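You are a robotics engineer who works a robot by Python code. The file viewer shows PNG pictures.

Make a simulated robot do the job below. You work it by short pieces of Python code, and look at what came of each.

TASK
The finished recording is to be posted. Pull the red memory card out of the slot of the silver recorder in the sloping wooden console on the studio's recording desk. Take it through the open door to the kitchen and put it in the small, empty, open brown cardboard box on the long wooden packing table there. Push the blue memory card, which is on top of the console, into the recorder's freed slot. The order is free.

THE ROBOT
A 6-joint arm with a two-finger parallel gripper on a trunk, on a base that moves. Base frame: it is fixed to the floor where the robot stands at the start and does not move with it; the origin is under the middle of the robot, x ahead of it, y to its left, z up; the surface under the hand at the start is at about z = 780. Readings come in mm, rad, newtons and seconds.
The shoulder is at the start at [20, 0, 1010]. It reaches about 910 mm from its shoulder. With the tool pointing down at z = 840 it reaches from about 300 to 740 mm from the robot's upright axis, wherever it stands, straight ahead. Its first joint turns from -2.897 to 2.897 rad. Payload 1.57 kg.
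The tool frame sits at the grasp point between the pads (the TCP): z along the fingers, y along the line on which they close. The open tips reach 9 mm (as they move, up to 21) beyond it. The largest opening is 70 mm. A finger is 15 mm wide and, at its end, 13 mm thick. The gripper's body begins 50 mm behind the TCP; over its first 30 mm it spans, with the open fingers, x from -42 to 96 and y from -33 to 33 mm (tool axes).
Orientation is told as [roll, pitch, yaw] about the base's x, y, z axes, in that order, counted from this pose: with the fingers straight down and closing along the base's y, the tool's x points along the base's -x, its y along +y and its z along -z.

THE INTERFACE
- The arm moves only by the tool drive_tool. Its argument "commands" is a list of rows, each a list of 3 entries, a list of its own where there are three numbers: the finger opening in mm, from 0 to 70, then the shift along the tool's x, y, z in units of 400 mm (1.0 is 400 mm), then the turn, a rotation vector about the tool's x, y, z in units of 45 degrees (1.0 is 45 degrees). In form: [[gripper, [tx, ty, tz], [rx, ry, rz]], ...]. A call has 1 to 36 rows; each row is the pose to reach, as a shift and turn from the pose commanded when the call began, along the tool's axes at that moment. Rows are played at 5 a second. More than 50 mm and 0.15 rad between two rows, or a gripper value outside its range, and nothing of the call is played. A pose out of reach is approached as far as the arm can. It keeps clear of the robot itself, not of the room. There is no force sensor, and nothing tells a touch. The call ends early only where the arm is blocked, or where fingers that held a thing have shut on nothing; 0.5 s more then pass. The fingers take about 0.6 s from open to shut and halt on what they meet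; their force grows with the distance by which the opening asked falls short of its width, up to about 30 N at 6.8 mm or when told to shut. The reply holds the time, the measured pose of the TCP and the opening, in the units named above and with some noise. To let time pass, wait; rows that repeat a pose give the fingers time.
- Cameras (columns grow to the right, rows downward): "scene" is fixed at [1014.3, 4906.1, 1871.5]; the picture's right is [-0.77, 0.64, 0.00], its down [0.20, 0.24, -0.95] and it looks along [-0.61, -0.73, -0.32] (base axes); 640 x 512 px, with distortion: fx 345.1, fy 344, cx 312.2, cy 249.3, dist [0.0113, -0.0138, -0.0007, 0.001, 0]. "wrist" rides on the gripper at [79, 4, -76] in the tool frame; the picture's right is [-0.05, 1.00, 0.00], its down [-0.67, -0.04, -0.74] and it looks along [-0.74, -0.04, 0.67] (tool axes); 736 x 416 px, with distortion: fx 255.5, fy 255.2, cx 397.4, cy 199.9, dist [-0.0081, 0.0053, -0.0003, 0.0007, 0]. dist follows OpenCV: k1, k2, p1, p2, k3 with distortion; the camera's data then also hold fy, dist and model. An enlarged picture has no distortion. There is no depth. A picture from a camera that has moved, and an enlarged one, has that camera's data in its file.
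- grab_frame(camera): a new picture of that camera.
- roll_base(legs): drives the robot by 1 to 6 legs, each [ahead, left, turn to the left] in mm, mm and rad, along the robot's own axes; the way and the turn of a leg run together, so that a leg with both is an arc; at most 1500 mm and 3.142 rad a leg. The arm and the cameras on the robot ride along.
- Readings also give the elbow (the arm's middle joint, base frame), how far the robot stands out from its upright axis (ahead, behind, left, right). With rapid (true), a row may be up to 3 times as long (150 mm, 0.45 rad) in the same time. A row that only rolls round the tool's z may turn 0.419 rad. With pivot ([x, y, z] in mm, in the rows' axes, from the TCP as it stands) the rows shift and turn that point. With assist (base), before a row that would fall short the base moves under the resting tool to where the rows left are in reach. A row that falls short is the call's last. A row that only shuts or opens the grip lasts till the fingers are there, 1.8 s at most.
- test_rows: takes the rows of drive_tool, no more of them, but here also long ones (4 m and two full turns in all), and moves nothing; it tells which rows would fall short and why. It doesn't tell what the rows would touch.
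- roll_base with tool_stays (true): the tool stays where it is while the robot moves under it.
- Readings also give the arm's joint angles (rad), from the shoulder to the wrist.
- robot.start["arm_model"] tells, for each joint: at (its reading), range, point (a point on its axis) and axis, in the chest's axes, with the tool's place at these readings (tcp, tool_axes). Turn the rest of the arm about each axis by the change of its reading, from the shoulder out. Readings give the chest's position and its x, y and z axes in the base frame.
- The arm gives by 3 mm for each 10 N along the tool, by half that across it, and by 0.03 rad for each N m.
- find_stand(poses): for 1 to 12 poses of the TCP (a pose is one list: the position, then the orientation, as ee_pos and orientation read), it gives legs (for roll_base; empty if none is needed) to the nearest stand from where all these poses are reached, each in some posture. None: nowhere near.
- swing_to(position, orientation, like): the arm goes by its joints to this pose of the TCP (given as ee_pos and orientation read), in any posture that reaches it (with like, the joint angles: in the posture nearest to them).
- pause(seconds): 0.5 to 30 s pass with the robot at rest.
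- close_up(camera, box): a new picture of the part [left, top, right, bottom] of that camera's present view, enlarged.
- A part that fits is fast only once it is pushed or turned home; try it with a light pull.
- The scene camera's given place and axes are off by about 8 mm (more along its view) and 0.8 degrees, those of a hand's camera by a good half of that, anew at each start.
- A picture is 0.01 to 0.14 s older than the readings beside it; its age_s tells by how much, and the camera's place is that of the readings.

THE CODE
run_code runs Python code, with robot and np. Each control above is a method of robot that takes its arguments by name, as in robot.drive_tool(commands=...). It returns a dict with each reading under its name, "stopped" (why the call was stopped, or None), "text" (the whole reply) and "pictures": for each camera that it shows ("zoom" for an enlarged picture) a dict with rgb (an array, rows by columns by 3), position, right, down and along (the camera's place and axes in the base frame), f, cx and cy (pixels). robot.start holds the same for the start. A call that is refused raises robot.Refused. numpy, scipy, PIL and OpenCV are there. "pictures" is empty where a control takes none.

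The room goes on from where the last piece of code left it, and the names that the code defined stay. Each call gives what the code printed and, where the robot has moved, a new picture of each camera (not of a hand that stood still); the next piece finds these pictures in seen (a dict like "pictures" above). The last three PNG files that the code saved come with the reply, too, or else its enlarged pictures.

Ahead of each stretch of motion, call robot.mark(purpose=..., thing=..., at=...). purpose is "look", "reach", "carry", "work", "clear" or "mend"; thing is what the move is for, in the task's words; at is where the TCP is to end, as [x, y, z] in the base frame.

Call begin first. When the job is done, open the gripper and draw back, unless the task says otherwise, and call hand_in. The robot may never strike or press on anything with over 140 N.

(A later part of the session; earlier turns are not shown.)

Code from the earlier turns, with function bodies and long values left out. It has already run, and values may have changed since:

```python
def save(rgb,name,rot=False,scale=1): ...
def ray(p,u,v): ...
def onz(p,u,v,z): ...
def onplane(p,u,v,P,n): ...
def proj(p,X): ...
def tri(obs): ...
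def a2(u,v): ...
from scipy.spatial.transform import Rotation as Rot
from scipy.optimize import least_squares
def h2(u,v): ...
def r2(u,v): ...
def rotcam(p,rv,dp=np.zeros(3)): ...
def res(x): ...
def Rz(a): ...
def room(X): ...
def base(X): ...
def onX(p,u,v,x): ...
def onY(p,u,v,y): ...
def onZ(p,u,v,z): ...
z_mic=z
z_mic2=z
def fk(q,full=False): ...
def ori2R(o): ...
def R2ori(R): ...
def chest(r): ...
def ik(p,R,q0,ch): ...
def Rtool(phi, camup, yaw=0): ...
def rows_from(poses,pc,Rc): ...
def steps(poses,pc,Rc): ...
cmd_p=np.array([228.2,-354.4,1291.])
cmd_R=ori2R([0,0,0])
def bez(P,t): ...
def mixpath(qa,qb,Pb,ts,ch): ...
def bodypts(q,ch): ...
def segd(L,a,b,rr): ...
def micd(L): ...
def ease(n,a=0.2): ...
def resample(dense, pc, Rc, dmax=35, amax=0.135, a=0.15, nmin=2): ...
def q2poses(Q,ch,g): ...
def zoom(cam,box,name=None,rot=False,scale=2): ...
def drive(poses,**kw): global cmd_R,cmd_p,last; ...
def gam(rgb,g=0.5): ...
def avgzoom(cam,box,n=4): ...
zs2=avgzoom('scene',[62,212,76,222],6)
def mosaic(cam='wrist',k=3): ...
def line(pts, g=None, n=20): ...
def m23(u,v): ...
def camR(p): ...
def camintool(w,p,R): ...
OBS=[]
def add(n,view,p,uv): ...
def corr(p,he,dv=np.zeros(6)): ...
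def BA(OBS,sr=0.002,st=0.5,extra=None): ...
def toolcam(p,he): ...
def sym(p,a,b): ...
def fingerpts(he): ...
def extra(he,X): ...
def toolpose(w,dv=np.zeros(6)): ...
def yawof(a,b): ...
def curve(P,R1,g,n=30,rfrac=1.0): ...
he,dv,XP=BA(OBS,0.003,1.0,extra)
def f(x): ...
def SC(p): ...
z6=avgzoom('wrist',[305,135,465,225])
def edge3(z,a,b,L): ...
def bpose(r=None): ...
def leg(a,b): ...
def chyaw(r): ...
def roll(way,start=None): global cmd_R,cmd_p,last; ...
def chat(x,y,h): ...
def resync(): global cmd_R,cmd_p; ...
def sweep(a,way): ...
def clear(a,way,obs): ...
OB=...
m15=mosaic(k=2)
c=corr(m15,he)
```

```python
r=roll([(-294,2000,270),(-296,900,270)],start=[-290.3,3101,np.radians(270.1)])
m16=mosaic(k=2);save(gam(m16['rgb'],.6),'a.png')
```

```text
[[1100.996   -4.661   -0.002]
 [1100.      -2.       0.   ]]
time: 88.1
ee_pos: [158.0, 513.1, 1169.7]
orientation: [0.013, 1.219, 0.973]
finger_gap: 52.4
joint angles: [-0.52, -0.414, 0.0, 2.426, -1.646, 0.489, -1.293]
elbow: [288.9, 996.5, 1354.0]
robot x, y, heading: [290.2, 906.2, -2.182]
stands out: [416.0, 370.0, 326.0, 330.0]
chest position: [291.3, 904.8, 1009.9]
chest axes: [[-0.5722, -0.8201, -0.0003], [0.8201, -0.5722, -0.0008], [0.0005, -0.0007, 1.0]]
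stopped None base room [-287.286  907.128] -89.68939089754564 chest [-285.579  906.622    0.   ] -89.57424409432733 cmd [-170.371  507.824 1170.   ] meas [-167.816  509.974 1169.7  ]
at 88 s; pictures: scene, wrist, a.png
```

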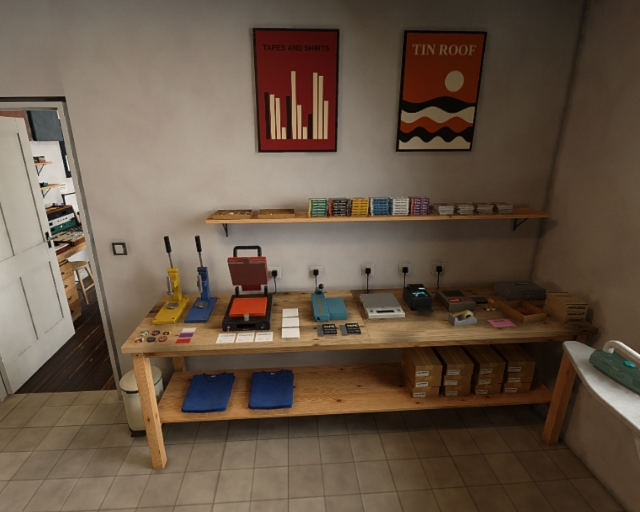

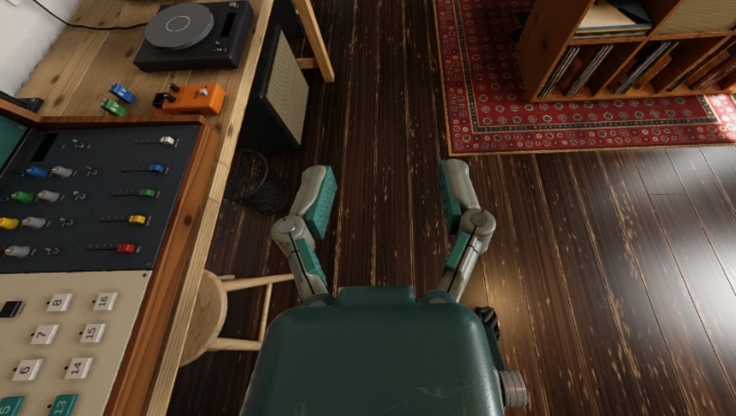

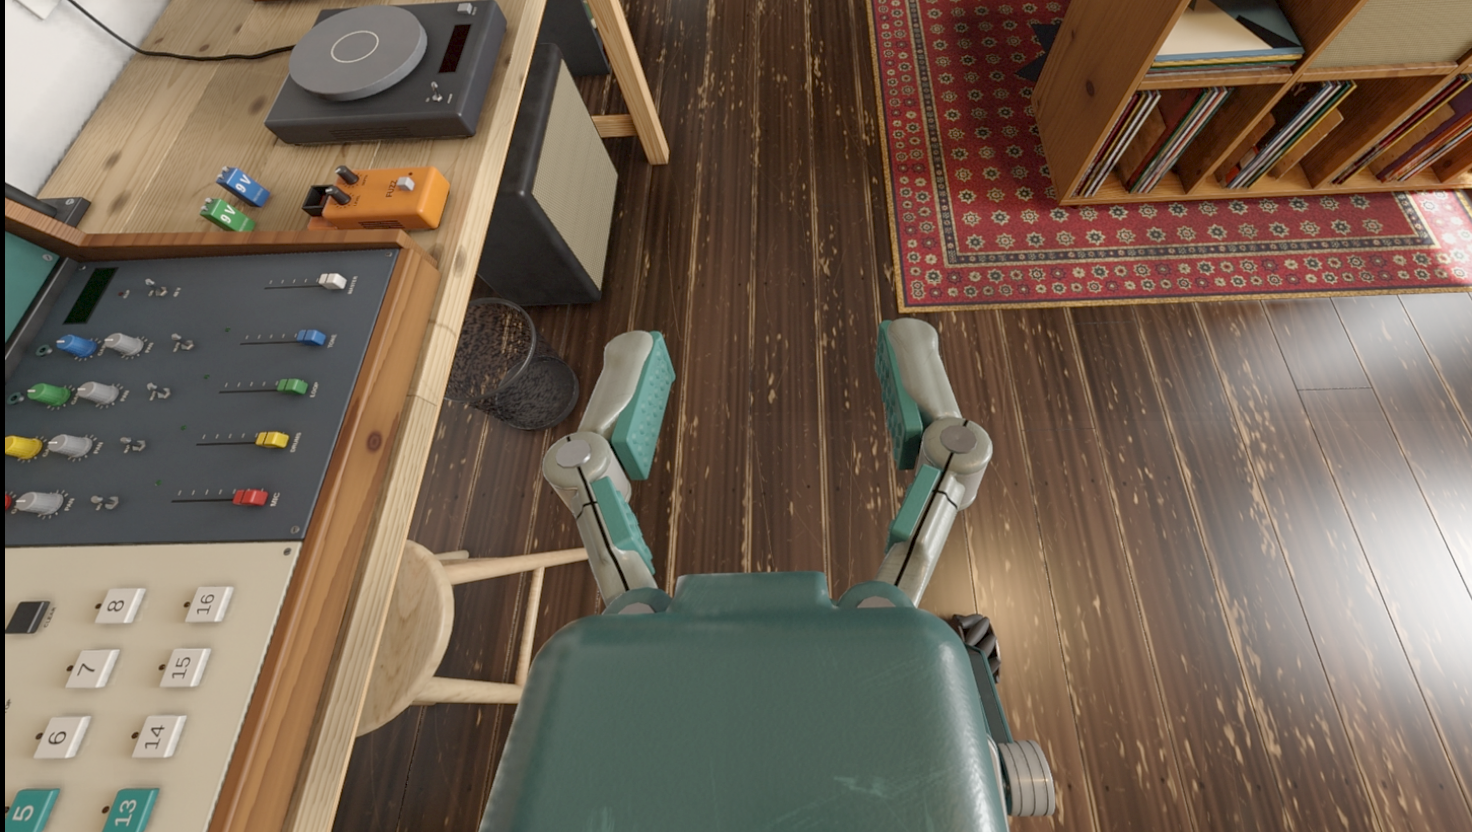

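```python
c=corr(m16,he)
for n,uv,zz in [('basket base',(579,390),0),('basket base near',(530,430),0),('basket rim',(537,340),290),('basket rim far',(490,298),290),('basket rim near',(460,402),290),('amp',(600,303),0),('amp2',(618,180),0),('stool foot',(590,552),20),('rug',(898,312),0),('rug2',(1471,292),0),('shelf',(1060,205),0),('desk leg',(668,163),0),('desk edge',(410,395),780),('mled',(157,483),828),('l8',(97,607),828)]: print(n,onZ(c,*uv,zz))
print(room(XP['mled']),room(XP['l8']))
zc=SC(zs2)
for n,uv in [('holder FL',(472,210)),('holder FR',(560,186)),('holder BL',(87,213)),('top FR',(722,146)),('stick tip',(322,222))]: print(n,onZ(zc,*h2(*uv),1086),onZ(zc,*h2(*uv),1084))
print(room(tri([(zc,*h2(722,146)),(corr(z_mic2,he,dv[0]),*r2(1052,226))])[0]))
print(room(tri([(zc,*h2(560,186)),(corr(z_mic,he,dv[0]),*r2(1150,700))])[0]), onZ(corr(z_mic,he,dv[0]),*r2(1320,618),1086),onZ(corr(z_mic,he,dv[0]),*r2(1150,700),1086))
```

```text
basket base [465.373  -6.484   0.   ]
basket base near [583.221 106.67    0.   ]
basket rim [432.736  -4.417 290.   ]
basket rim far [ 564.615 -120.291  290.   ]
basket rim near [575.449 140.392 290.   ]
amp [ 442.191 -286.575    0.   ]
amp2 [ 442.472 -762.617    0.   ]
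stool foot [367.095 429.44   20.   ]
rug [-432.684 -219.284    0.   ]
rug2 [-2008.609  -217.865     0.   ]
shelf [-964.092 -580.661    0.   ]
desk leg [ 280.02  -827.509    0.   ]
desk edge [259.65  336.165 780.   ]
mled [439.469 439.551 828.   ]
l8 [442.909 547.694 828.   ]
[441.476 437.004 828.386] [445.59  544.822 828.197]
holder FL [ 693.855  294.685 1086.   ] [ 700.788  283.671 1084.   ]
holder FR [ 689.961  244.217 1086.   ] [ 696.884  233.073 1084.   ]
holder BL [ 842.659  289.294 1086.   ] [ 849.973  278.267 1084.   ]
top FR [ 676.987  157.938 1086.   ] [ 683.876  146.573 1084.   ]
stick tip [ 737.616  316.211 1086.   ] [ 744.661  305.253 1084.   ]
[ 678.205  156.583 1086.298]
[ 719.681  212.301 1097.072] [ 830.763  255.531 1086.   ] [ 773.455  260.025 1086.   ]
at 88 s; pictures: none, as the robot has not moved
```

```python
OB={'stool':((345,410),(370,760)),'basket':((433,-60),(433,80)),'amp':((440,-280),(440,-770)),'rug':((-433,-219),(-433,-900)),'rug2':((-433,-219),(-1500,-219)),'cab':((300,990),(300,1500))}
way=[(-230,260,270),(-25,25,360)]
clear(bpose(),way,OB)
Sx=sweep(bpose(),way);q=np.array(last['joint angles'])
print(min(micd(bodypts(q,chat(c_[0],c_[1],np.degrees(c_[2])))) for c_ in Sx[60::3].tolist()+[Sx[-1]]))
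ch=chat(-25,25,0)
for p,ph in [([712,262,1125],25),([712,262,1160],25),([580,262,1170],15),([635,243,965],25),([560,243,1060],25)]:
    qq,e=ik(base(p),Rtool(ph,1),q,ch);print(p,qq.round(2),e.round(2),micd(bodypts(qq,ch)).round())
```

```text
stool 60; basket 88; amp 95; rug 0; rug2 0; cab 236; 94.94870818902419
[712, 262, 1125] [-0.41  0.62  0.    1.27 -1.2   0.4  -1.79] 0.0 85.0
[712, 262, 1160] [-0.41  0.6   0.    1.2  -1.02  0.44 -1.98] 0.0 85.0
[580, 262, 1170] [-0.53  0.26  0.    1.79 -1.87  0.54 -1.07] 0.0 112.0
[635, 243, 965] [-0.44  0.63  0.    1.76 -2.25  0.51 -0.63] 0.0 98.0
[560, 243, 1060] [-0.51  0.32  0.    1.95 -1.97  0.5  -0.89] 0.0 94.0
at 88 s; pictures: none, as the robot has not moved
```

```python
way=[(-170,300,270),(-25,20,360)]
clear(bpose(),way,OB)
Sx=sweep(bpose(),way);md=min(micd(bodypts(q,chat(c_[0],c_[1],np.degrees(c_[2])))) for c_ in Sx[60::3].tolist()+[Sx[-1]]);print(md)
assert md>60
r=roll(way)
m17=mosaic(k=2);save(gam(m17['rgb'],.6),'a.png')
```

```text
stool 65; basket 88; amp 95; rug 0; rug2 0; cab 203; 94.16793763869603
[[ 607.444  115.641   -0.005]
 [ 333.794 -106.029    1.571]]
time: 95.3
ee_pos: [383.7, -107.4, 1170.8]
orientation: [0.014, 1.216, 2.55]
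finger_gap: 52.4
joint angles: [-0.52, -0.414, 0.0, 2.426, -1.646, 0.49, -1.293]
elbow: [-102.6, 23.0, 1357.4]
robot x, y, heading: [-6.6, 25.4, -0.601]
stands out: [416.0, 368.0, 323.0, 326.0]
chest position: [-6.5, 26.1, 1009.4]
chest axes: [[0.8227, -0.5684, -0.0003], [0.5684, 0.8227, -0.0004], [0.0005, 0.0001, 1.0]]
cut short: leg 2
stopped None base room [-20.073  16.906] 0.8952365126375221 chest [-20.396  17.534   0.   ] 0.6895667536112714 cmd [ 377.867  134.577 1170.   ] meas [ 375.144  134.267 1170.8  ]
at 95 s; pictures: scene, wrist, a.png
```

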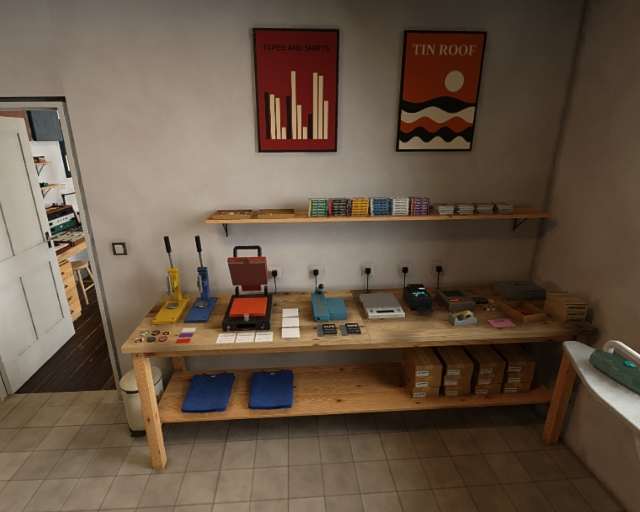

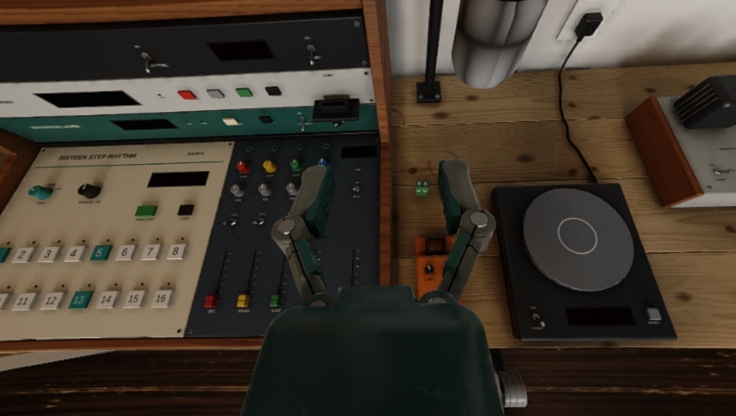

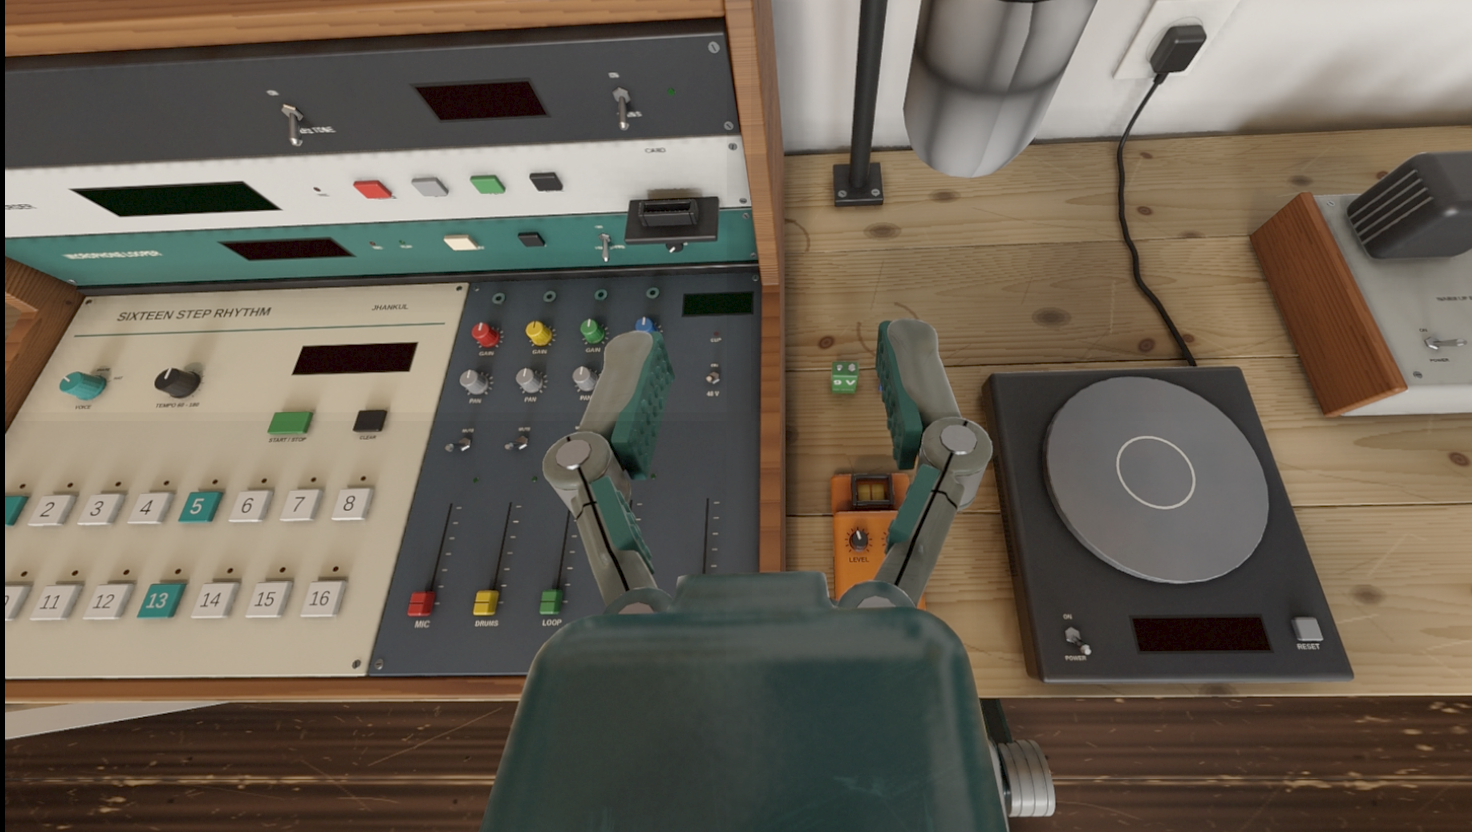

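```python
def pnp(obs,verbose=True):
    # obs: (pic, name or 3D point in the map frame, uv); gives the view's correction into the map frame
    def f(x): return np.concatenate([proj(corr(p,he,x),XP[n] if isinstance(n,str) else n)[0]-uv for p,n,uv in obs])
    so=least_squares(f,np.zeros(6),x_scale=[1e-3]*3+[1]*3,loss='soft_l1')
    if verbose: print('pnp rot',room(so.x[:3])*1000,'pos',room(so.x[3:]),'rms',np.sqrt((so.fun**2).mean()),'max',np.abs(so.fun).max())
    return so.x
P17=dict(cs=(459,288),ds=(476,288),jack=(498,298),jack2=(549,296),jack4=(652,293),cTL=(303,346),cTR=(418,342),cBR=(410,371),cBL=(291,374),mled=(475,480),l8=(360,479),l7=(312,481),l6=(262,482),knot=(826,342),led=(317,189),gled=(372,243),pled=(402,242),dBR=(283,210),dTR=(243,181),gBR=(355,255),gTR=(330,236),scr2=(729,125),sTR=(733,146),sBR=(742,203),gTRs=(745,216),ms=(755,278))
d17=pnp([(m17,n,uv) for n,uv in P17.items()]);resync()
ch=chest(last);q=np.array(last['joint angles'])
pP=base([630,268,1150])-d17[3:];RP=Rtool(12,1,-d17[2])
dense=curve([cmd_p+base([20,110,0]),pP+base([-140,0,10]),pP],RP,52)
for g,p,R in dense[::3]+dense[-1:]:
    q,e=ik(p,R,q,ch);print(q.round(2),round(e,2),round(micd(bodypts(q,ch))))
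```

```text
pnp rot [-1.607 -3.217 -0.401] pos [-0.281  1.225 -0.872] rms 0.7206777835382877 max 2.3112788143642717
resync [ 377.867  134.577 1170.   ] [ 375.827  134.123 1170.812] [ 375.144  134.267 1170.8  ] [-0.004 -0.006 -0.002] [-0.002 -0.006 -0.004]
[-0.54 -0.38  0.    2.42 -1.69  0.51 -1.23] 0.0 88
[-0.62 -0.31  0.    2.37 -1.71  0.59 -1.17] 0.0 89
[-0.66 -0.23  0.    2.32 -1.74  0.64 -1.12] 0.0 91
[-0.68 -0.15  0.    2.26 -1.77  0.66 -1.08] 0.0 93
[-0.68 -0.07  0.    2.19 -1.81  0.67 -1.04] 0.0 94
[-0.66  0.01  0.    2.12 -1.85  0.67 -1.01] 0.0 96
[-0.63  0.08  0.    2.05 -1.89  0.65 -0.98] 0.0 100
[-0.6   0.16  0.    1.96 -1.94  0.64 -0.96] 0.0 106
[-0.56  0.25  0.    1.86 -1.97  0.61 -0.94] 0.0 113
[-0.52  0.34  0.    1.75 -2.    0.58 -0.94] 0.0 116
[-0.5   0.4   0.    1.67 -2.01  0.56 -0.94] 0.0 117
at 95 s; pictures: none, as the robot has not moved
```

```python
robot.mark(purpose='reach',thing='blue memory card',at=[float(x) for x in base([708,268,1123])])
poses=resample(dense,cmd_p,cmd_R,dmax=36,a=0.3);print(len(poses))
r=drive(poses)
m18=mosaic(k=2);save(gam(m18['rgb'],.6),'a.png')
w18=robot.grab_frame(camera='wrist')['pictures']['wrist']
u,v=proj(corr(w18,he),base([713,268,1112]))[0];print(u,v)
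z18=avgzoom('wrist',[u-85,v-48,u+85,v+48]);save(gam(z18['rgb'],.6),'b.png',scale=2)
zs18=avgzoom('scene',[40,185,90,240],2);save(gam(zs18['rgb'],.7),'c.png',scale=2)
```

```text
12
time: 98.9
ee_pos: [665.9, -144.7, 1150.5]
orientation: [0.034, 1.354, 2.555]
finger_gap: 52.4
joint angles: [-0.506, 0.391, 0.0, 1.676, -1.981, 0.562, -0.979]
elbow: [182.0, -4.6, 1328.3]
joints allow a turn about the tool's z of: [3.84, -1.92]
robot x, y, heading: [-6.7, 25.6, -0.603]
stands out: [668.0, 367.0, 323.0, 326.0]
chest position: [-4.7, 26.2, 1009.1]
chest axes: [[0.8222, -0.5692, -0.0012], [0.5692, 0.8222, -0.0016], [0.0019, 0.0006, 1.0]]
stopped None room cmd [ 630.281  266.775 1150.872] meas [ 626.942  267.029 1150.5  ] rot err [-0.005 -0.007 -0.006]
387.6597472228039 122.64023797592073
at 99 s; pictures: scene, wrist, a.png, b.png, c.png
```

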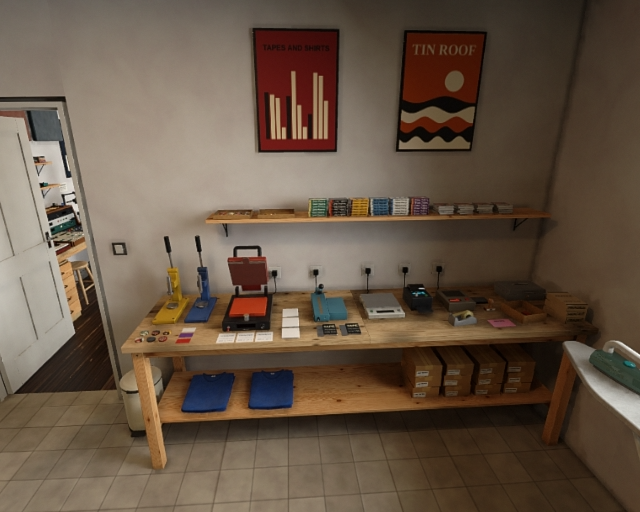

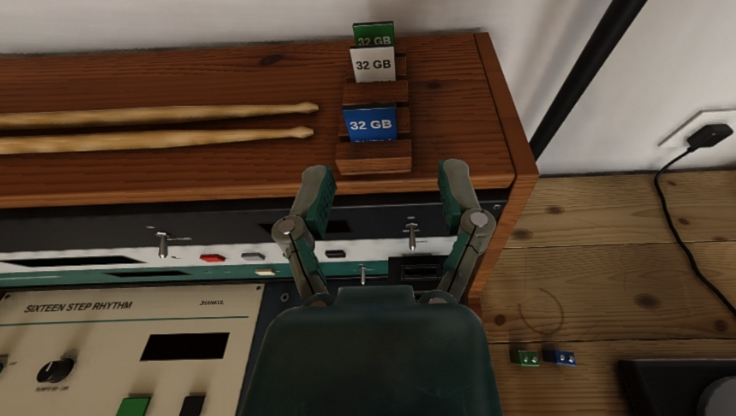

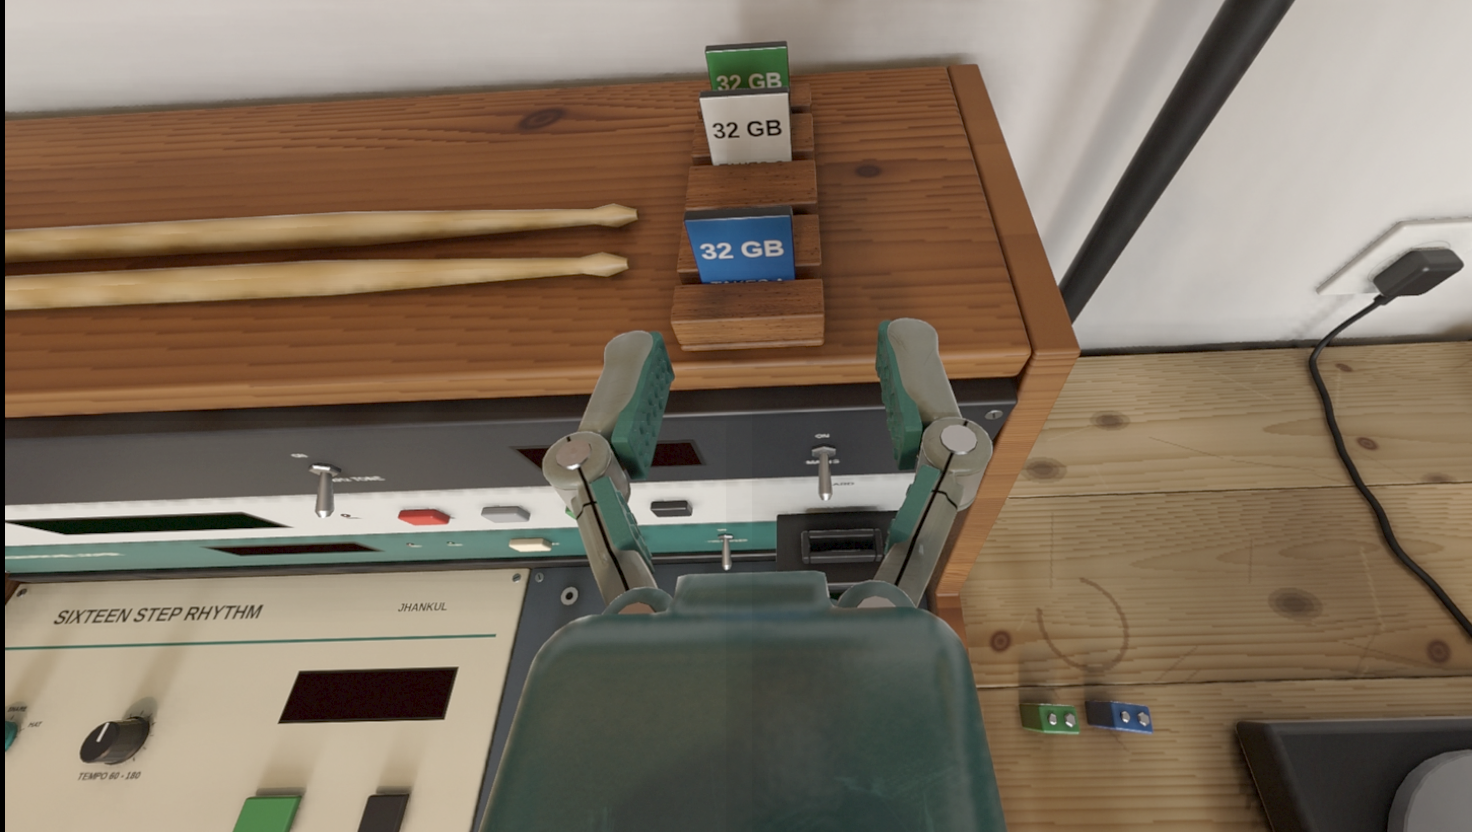

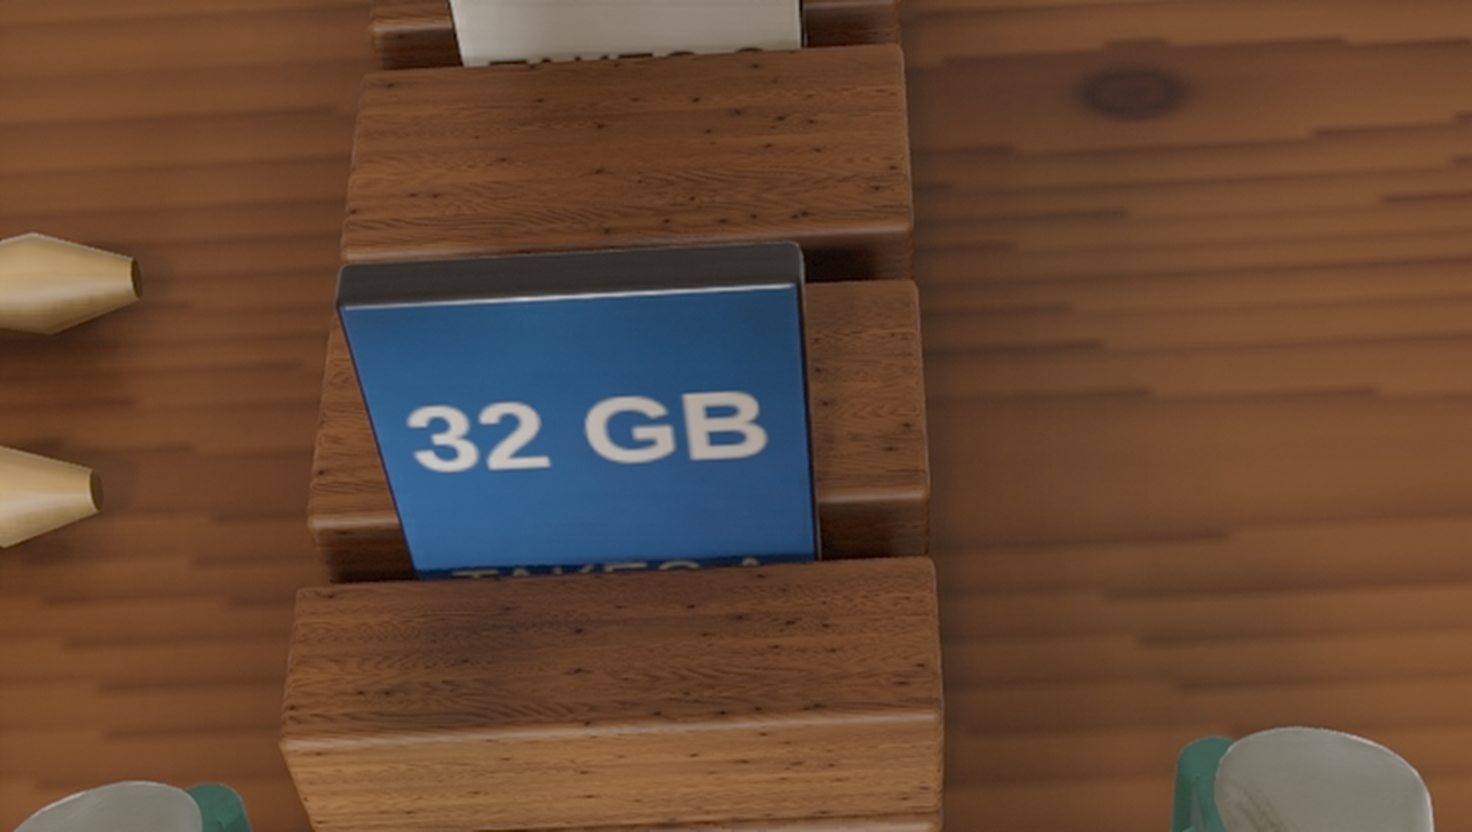

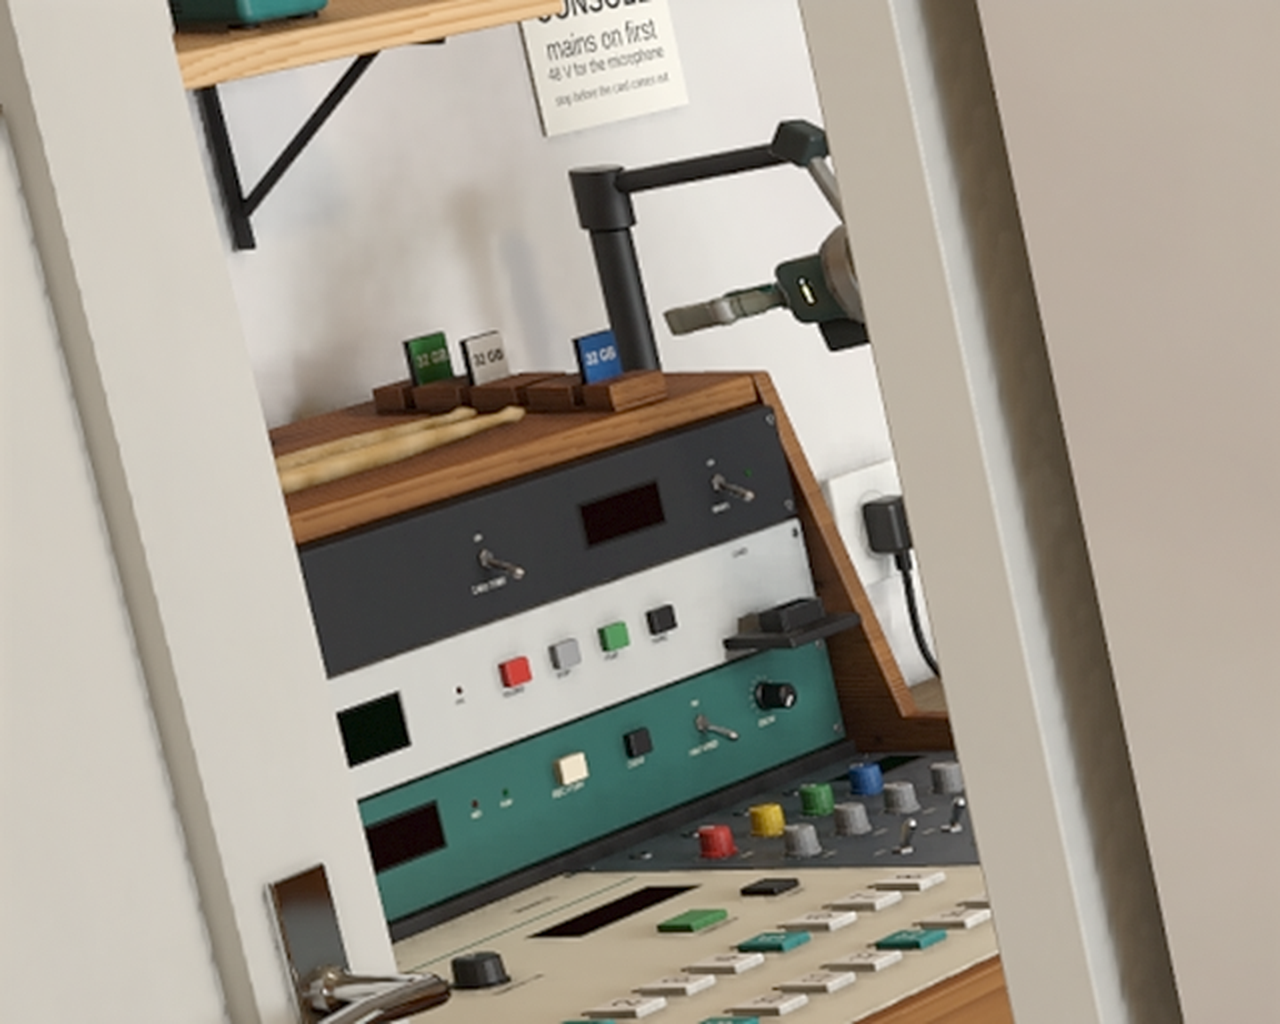

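```python
P18=dict(cs=(517,577),ds=(539,577),jack=(570,595),cTL=(298,671),cTR=(458,666),cBR=(445,719),cBL=(278,724),knot=(1001,641),led=(345,515),dBR=(292,526),dTR=(244,513),gBR=(381,550),bt1=(1053,719),bt2=(1125,717))
d18=pnp([(m18,n,uv) for n,uv in P18.items()])
p18,R18=toolpose(w18,d18);print('tool',room(p18),room(toolpose(w18)[0]),Rot.from_matrix(Rtool(12,1).T@R18).as_rotvec())
c=corr(z18,he,d18)
for n,a,b in [('TL',(337,308),(414,87)),('TR',(805,284),(469,76)),('holder top FL',(279,745),(465,166)),('holder top FR',(943,711),(553,143))]:
    X,e=tri([(c,*h2(*a)),(zc,*h2(*b))]);print(n,room(X),e)
for L in (35.5,36): print(L,room(p18+R18@edge3(z18,(337,306),(805,282),L)))
zt=1131.5
A=onZ(c,*h2(337,306),zt);B=onZ(c,*h2(805,282),zt);print(A,B,onZ(c,*h2(340,265),zt),onZ(c,*h2(802,240),zt))
print('low',onX(c,*h2(415,578),A[0]),onX(c,*h2(821,560),A[0]))
print('holder',[onZ(c,*h2(*uv),1101.5) for uv in [(279,745),(943,711),(296,589),(935,558),(308,522),(930,490)]])
```

```text
pnp rot [-4.272  6.87   2.287] pos [2.703 3.688 0.991] rms 1.3618020186827715 max 4.353788773044528
tool [ 629.242  269.947 1149.648] [ 627.195  266.532 1149.06 ] [-0.006 -0.017 -0.01 ]
TL [ 702.34   299.422 1135.993] [0.096 0.096]
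TR [ 703.36   264.234 1134.546] [0.769 0.769]
holder top FL [ 684.18   309.221 1106.494] [0.632 0.632]
holder top FR [ 684.369  254.076 1105.855] [1.566 1.566]
35.5 [ 704.249  282.211 1134.877]
36 [ 706.128  282.5   1133.248]
[ 707.872  300.974 1131.5  ] [ 708.223  264.525 1131.5  ] [ 712.487  301.138 1131.5  ] [ 712.969  264.681 1131.5  ]
low [ 707.872  301.011 1100.653] [ 707.872  264.435 1100.8  ]
holder [array([ 688.899,  311.22 , 1101.5  ]), array([ 689.713,  254.381, 1101.5  ]), array([ 706.383,  311.439, 1101.5  ]), array([ 706.91,  254.28, 1101.5 ]), array([ 714.361,  311.106, 1101.5  ]), array([ 715.063,  254.362, 1101.5  ])]
at 99 s; pictures: none, as the robot has not moved
```

```python
for n,uv in P17.items(): add(n,17,m17,uv)
for n,uv in P18.items(): add(n,18,m18,uv)
for n,a,b in [('scr1',(714,47),(994,415)),('pdTL',(411,84),(510,448)),('pdTR',(531,79),(697,439)),('pdBR',(551,116),(706,466)),('dTL',(69,189),(6,520)),('dBL',(117,216),(45,534)),('gTL',(219,242),(203,547)),('csL',(88,301),(22,592))]: add(n,17,m17,a);add(n,18,m18,b)
add('scr1',0,z_mic2,r2(950,319))
PANEL=['sBR','gTRs','sTR','scr2','scr1','led','gled','pled','dBR','dTR','gBR','gTR','pdTL','pdTR','pdBR'];DECK=['cs','ds','ms','cTL','cTR','cBR','cBL','mled','l8','l7','l6']
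he2,dv2,XP2=BA(OBS,0.003,1.5,extra)
for k in PANEL+DECK+['pFR','pBR','lBR','lFR','lFL','kFL','kFR','kBL']: print(k,room(XP2[k]))
```

```text
he [3.782 3.605 2.922] [ 5.04  -1.829 -6.525] sd [2.077 2.055 3.835 0.608 0.713 0.731] rms 0.8838205434196383 cost 82.78557174945726
[[ 1.226  0.881 -0.062 -0.753 -0.344 -0.205]
 [-2.239 -1.422 -0.735 -1.311  1.313  1.34 ]
 [ 0.427  1.013 -0.933 -0.383 -0.232 -0.654]
 [ 0.895  1.373 -0.21   1.459 -1.343 -0.374]
 [-1.369 -0.518  0.327  0.705 -0.041 -0.456]
 [ 0.582  0.269  1.157  0.315  0.652  0.448]]
sBR [665.371 182.495 924.59 ]
gTRs [665.219 182.463 905.573]
sTR [665.393 182.497 982.618]
scr2 [ 665.196  182.599 1001.673]
scr1 [ 665.451  182.538 1059.359]
led [666.025 542.748 958.091]
gled [666.32  553.193 887.958]
pled [665.88  522.654 888.254]
dBR [667.457 597.205 934.909]
dTR [665.046 593.121 971.092]
gBR [666.879 586.83  868.22 ]
gTR [666.09  584.63  899.721]
pdTL [ 665.351  393.845 1045.278]
pdTR [ 666.68   310.053 1044.046]
pdBR [ 665.371  310.946 1016.097]
cs [652.239 502.275 828.238]
ds [652.048 483.72  828.204]
ms [651.805 182.469 828.191]
cTL [588.743 655.411 827.417]
cTR [588.678 531.544 827.092]
cBR [554.841 529.819 828.545]
cBL [554.759 653.174 828.794]
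mled [441.498 437.279 828.258]
l8 [445.626 545.844 827.675]
l7 [445.687 593.355 828.08 ]
l6 [445.655 642.571 827.255]
pFR [634.75  219.641 945.275]
pBR [650.02  219.673 945.406]
lBR [665.774 203.232 931.038]
lFR [622.376 203.318 930.955]
lFL [622.708 282.642 930.447]
kFL [624.837 285.708 950.344]
kFR [624.816 243.073 950.403]
kBL [659.766 285.711 950.664]
at 99 s; pictures: none, as the robot has not moved
```

```python
he,dv,XP=he2,dv2,XP2
d18=dv[18];p18,R18=toolpose(w18,d18);print('tool',room(p18),Rot.from_matrix(Rtool(12,1).T@R18).as_rotvec())
c=corr(z18,he,d18)
for n,a,b in [('TL',(337,308),(414,87)),('TR',(805,284),(469,76)),('holder top FL',(279,745),(465,166)),('holder top FR',(943,711),(553,143))]:
    X,e=tri([(c,*h2(*a)),(zc,*h2(*b))]);print(n,room(X),e)
E=room(p18+R18@edge3(z18,(337,306),(805,282),35.6));print(E)
zt=E[2]
A=onZ(c,*h2(337,306),zt);B=onZ(c,*h2(805,282),zt);print(A,B,onZ(c,*h2(340,265),zt),onZ(c,*h2(802,240),zt))
print('low',onX(c,*h2(415,578),A[0]),onX(c,*h2(821,560),A[0]))
print('holder',[onZ(c,*h2(*uv),zt-29) for uv in [(279,745),(943,711),(296,589),(935,558),(308,522),(930,490)]])
for k,X in fingerpts(he).items(): print(k,X)
print('red held',edge3(z6,(344,337),(1133,296),42.6),edge3(z6,(334,262),(1133,222),42.8))
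t=toolcam(z6,he)
for a,b,x in [((349,420),(1139,384),-1.4),((478,481),(1092,454),-28.1)]: print(onplane(t,*h2(*a),[x,0,0],np.array([1,0,0])),onplane(t,*h2(*b),[x,0,0],np.array([1,0,0])))
```

```text
tool [ 627.018  267.343 1149.477] [-0.007 -0.011 -0.005]
TL [ 702.953  297.655 1135.198] [0.582 0.582]
TR [ 704.118  261.97  1133.595] [0.061 0.061]
holder top FL [ 684.414  307.703 1105.74 ] [0.18 0.18]
holder top FR [ 684.653  252.013 1104.969] [0.53 0.53]
[ 702.654  279.704 1134.937]
[ 702.61   297.47  1134.937] [ 702.68   261.912 1134.937] [ 707.146  297.632 1134.937] [ 707.337  262.057 1134.937]
low [ 702.61   297.612 1105.04 ] [ 702.61   261.982 1104.934]
holder [array([ 684.037,  307.54 , 1105.937]), array([ 684.509,  252.231, 1105.937]), array([ 701.147,  307.759, 1105.937]), array([ 701.304,  252.101, 1105.937]), array([ 708.961,  307.436, 1105.937]), array([ 709.275,  252.166, 1105.937])]
(70, 'tt') [ 6.326 -0.373  8.937]
(70, 'tb') [-8.051 -0.281  8.847]
(70, 'rt') [  6.975  -0.159 -24.493]
(70, 'rb') [ -6.668  -0.008 -24.222]
(54, 'tt') [ 6.696 -0.329 14.79 ]
(54, 'tb') [-7.741 -0.48  14.442]
(54, 'rt') [  8.239  -0.034 -18.788]
(54, 'rb') [ -5.093   0.044 -18.758]
red held [ 2.084 -0.54  16.672] [ 5.406 -0.579 18.878]
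[ -1.4   -21.853  13.544] [-1.4   20.961 13.812]
[-28.1   -21.616  35.484] [-28.1    20.682  35.708]
at 99 s; pictures: none, as the robot has not moved
```

```python
off=p18-cmd_p;Roff=Rot.from_rotvec([-0.006,-0.009,-0.005]).as_matrix()
RG2=Rtool(12,1)@Roff.T;pG2=base([698.3,279.4,1127.0])-off
poses=resample(curve([pG2+base([-42,0,9]),pG2+base([-20,0,3]),pG2],RG2,48,rfrac=.5),cmd_p,cmd_R,dmax=15,a=0.4);print([room(p[1]).round() for p in poses])
r=drive(poses)
m19=mosaic(k=2);save(gam(m19['rgb'],.6),'a.png')
z19=avgzoom('wrist',[290,130,480,237]);save(gam(z19['rgb'],.6),'b.png',scale=2)
zs19=avgzoom('scene',[40,185,90,240],2);save(gam(zs19['rgb'],.7),'c.png',scale=2)
```

```text
[array([ 634.,  268., 1149.]), array([ 641.,  271., 1146.]), array([ 652.,  274., 1142.]), array([ 665.,  277., 1137.]), array([ 677.,  278., 1133.]), array([ 689.,  279., 1131.]), array([ 698.,  279., 1129.]), array([ 702.,  279., 1128.])]
time: 101.0
ee_pos: [731.3, -177.4, 1127.3]
orientation: [0.016, 1.365, 2.54]
finger_gap: 48.4
joint angles: [-0.457, 0.595, 0.0, 1.424, -1.988, 0.504, -1.002]
elbow: [242.6, -23.6, 1290.0]
joints allow a turn about the tool's z of: [4.014, -1.92]
robot x, y, heading: [-6.7, 25.6, -0.603]
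stands out: [741.0, 367.0, 323.0, 326.0]
chest position: [-4.4, 26.1, 1009.1]
chest axes: [[0.8222, -0.5691, -0.0015], [0.5691, 0.8222, -0.0017], [0.0022, 0.0006, 1.0]]
stopped None room cmd [ 701.562  278.832 1128.396] meas [ 699.208  278.171 1127.3  ] rot err [-0.007 -0.005 -0.008]
at 101 s; pictures: scene, wrist, a.png, b.png, c.png
```

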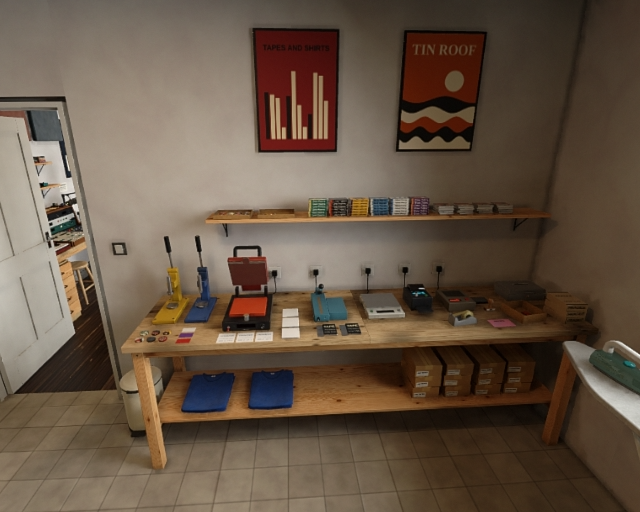

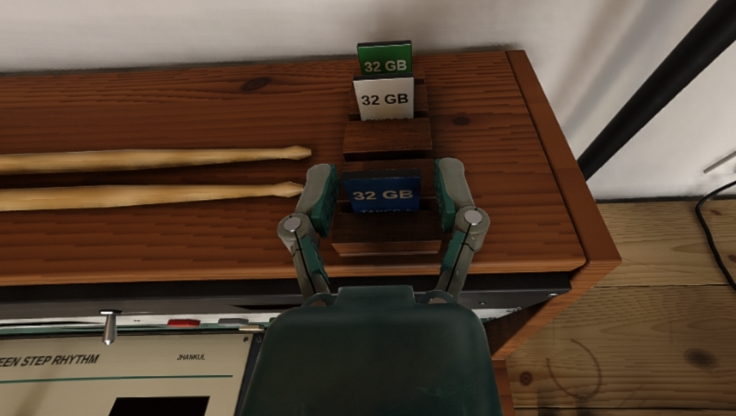

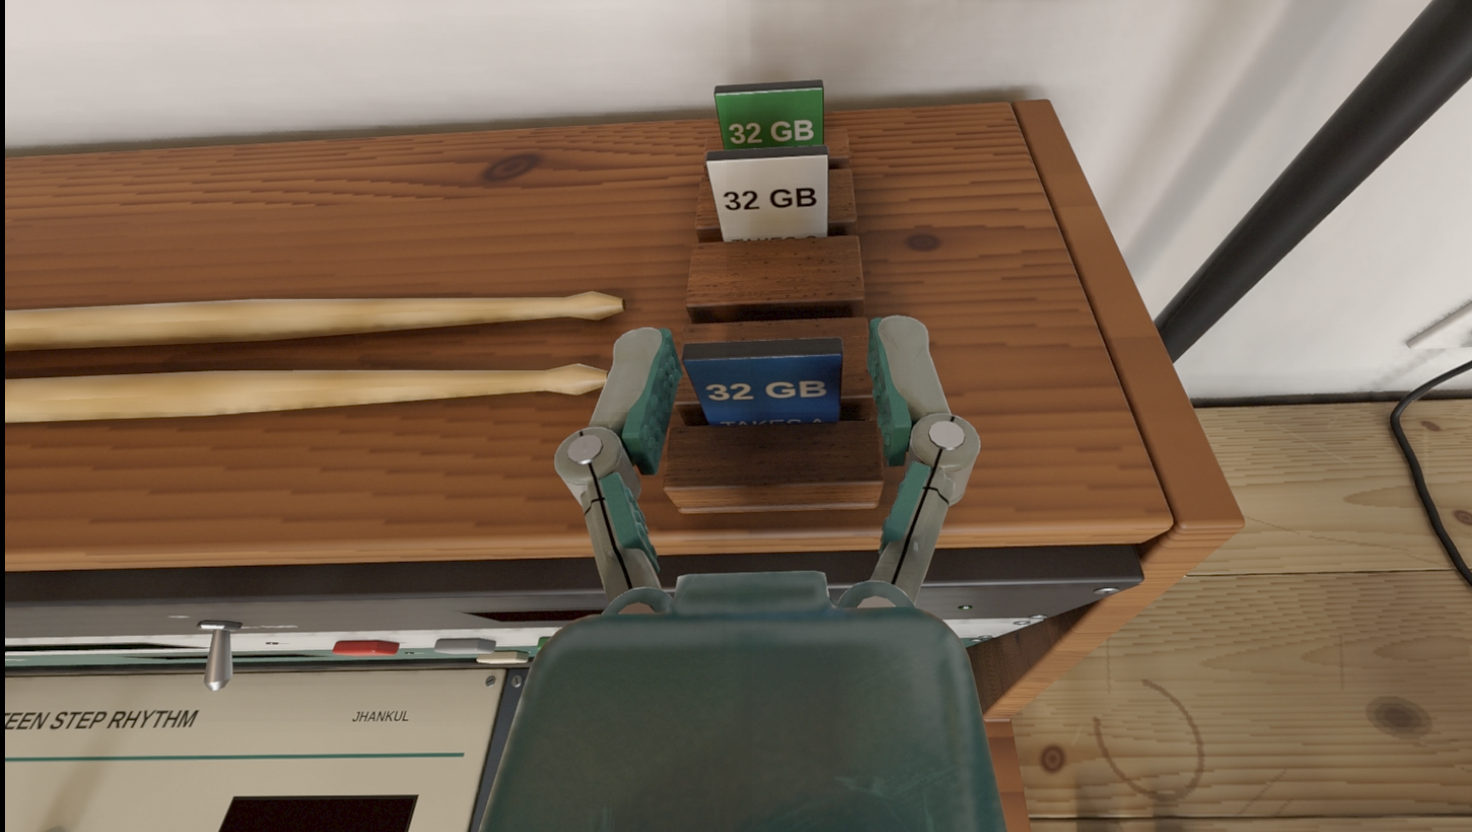

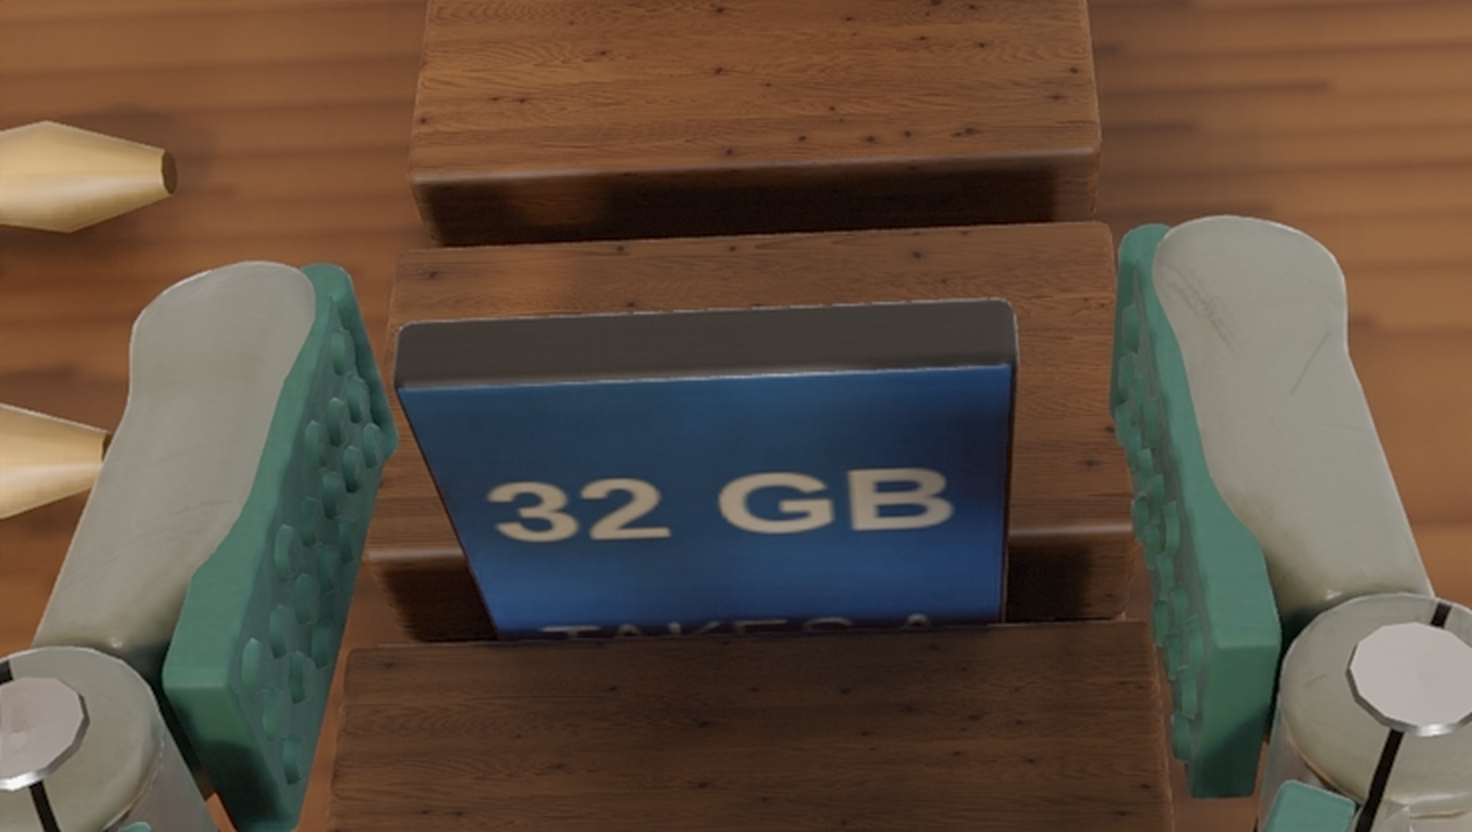

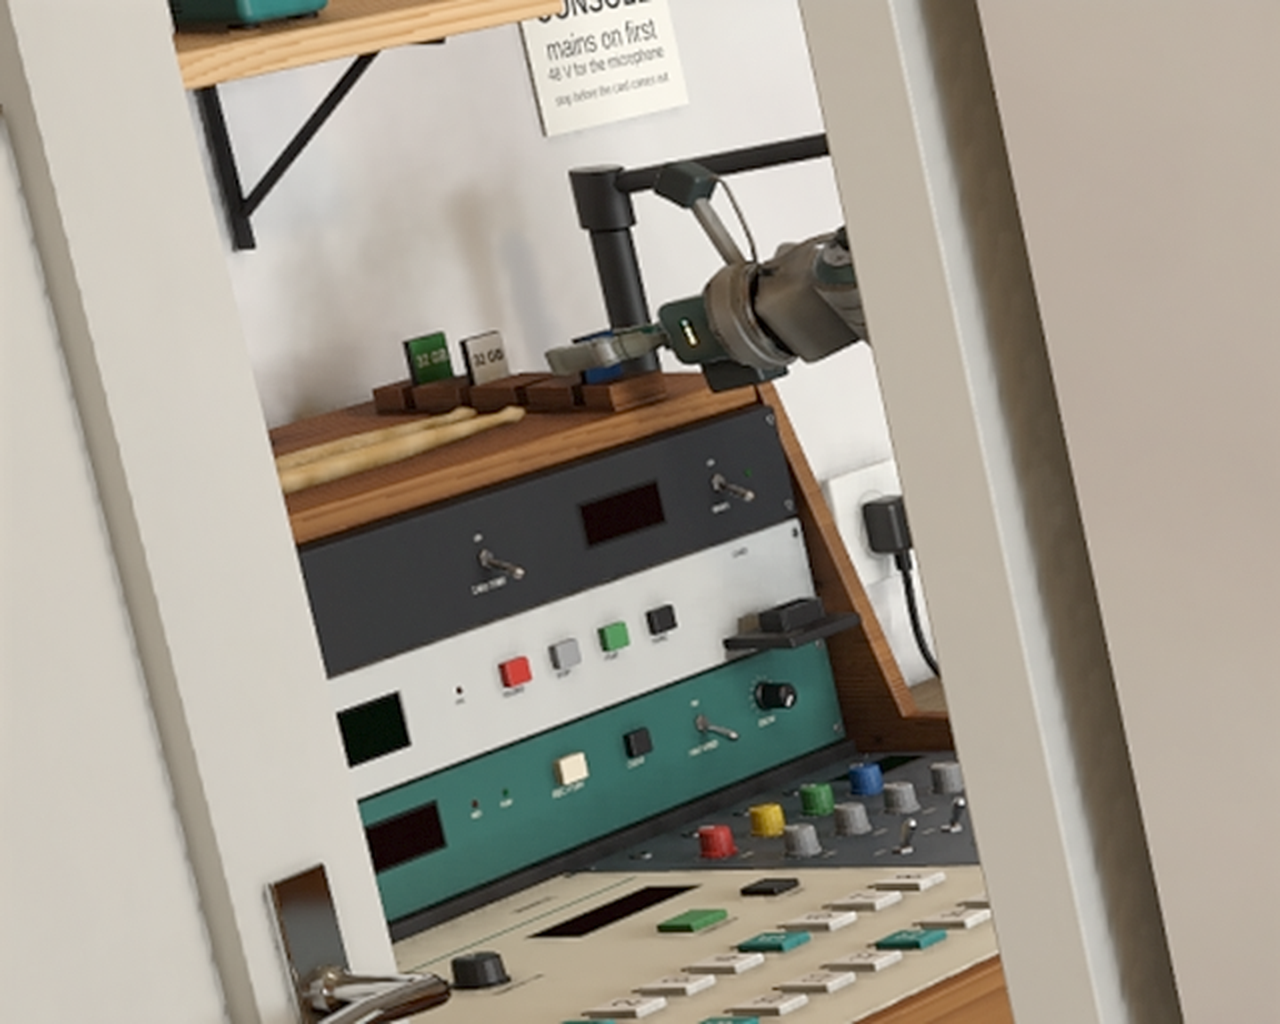

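```python
print('front top',edge3(z19,(395,388),(1019,361),35.6),'back top',edge3(z19,(398,325),(1017,297),35.6),'low',edge3(z19,(496,638),(1008,622),35.6),'tips',edge3(z19,(350,277),(1120,238),48.4))
```

```text
front top [ 8.728 -1.324  3.168] back top [10.546 -1.243  6.53 ] low [-20.12   -1.237   8.152] tips [ 5.743 -0.464 17.004]
at 101 s; pictures: none, as the robot has not moved
```

```python
p1=cmd_p+cmd_R@[0,-0.8,0]
r=drive([(28,p1,cmd_R),(28,p1,cmd_R),(28,p1,cmd_R)])
z20=avgzoom('wrist',[290,130,480,237]);save(gam(z20['rgb'],.6),'b.png',scale=2)
```

```text
time: 102.2
ee_pos: [733.0, -175.0, 1126.5]
orientation: [0.001, 1.363, 2.529]
finger_gap: 35.8
joint angles: [-0.459, 0.597, 0.0, 1.419, -1.979, 0.503, -1.009]
elbow: [240.3, -22.1, 1286.7]
joints allow a turn about the tool's z of: [4.014, -1.92]
robot x, y, heading: [-6.8, 25.6, -0.603]
stands out: [745.0, 367.0, 323.0, 326.0]
chest position: [-4.4, 26.1, 1009.1]
chest axes: [[0.8222, -0.5692, -0.0015], [0.5691, 0.8222, -0.0017], [0.0022, 0.0005, 1.0]]
stopped None room cmd [ 701.558  279.632 1128.4  ] meas [ 699.207  281.112 1126.5  ] rot err [-0.003 -0.007 -0.006]
at 102 s; pictures: scene, wrist, b.png
```

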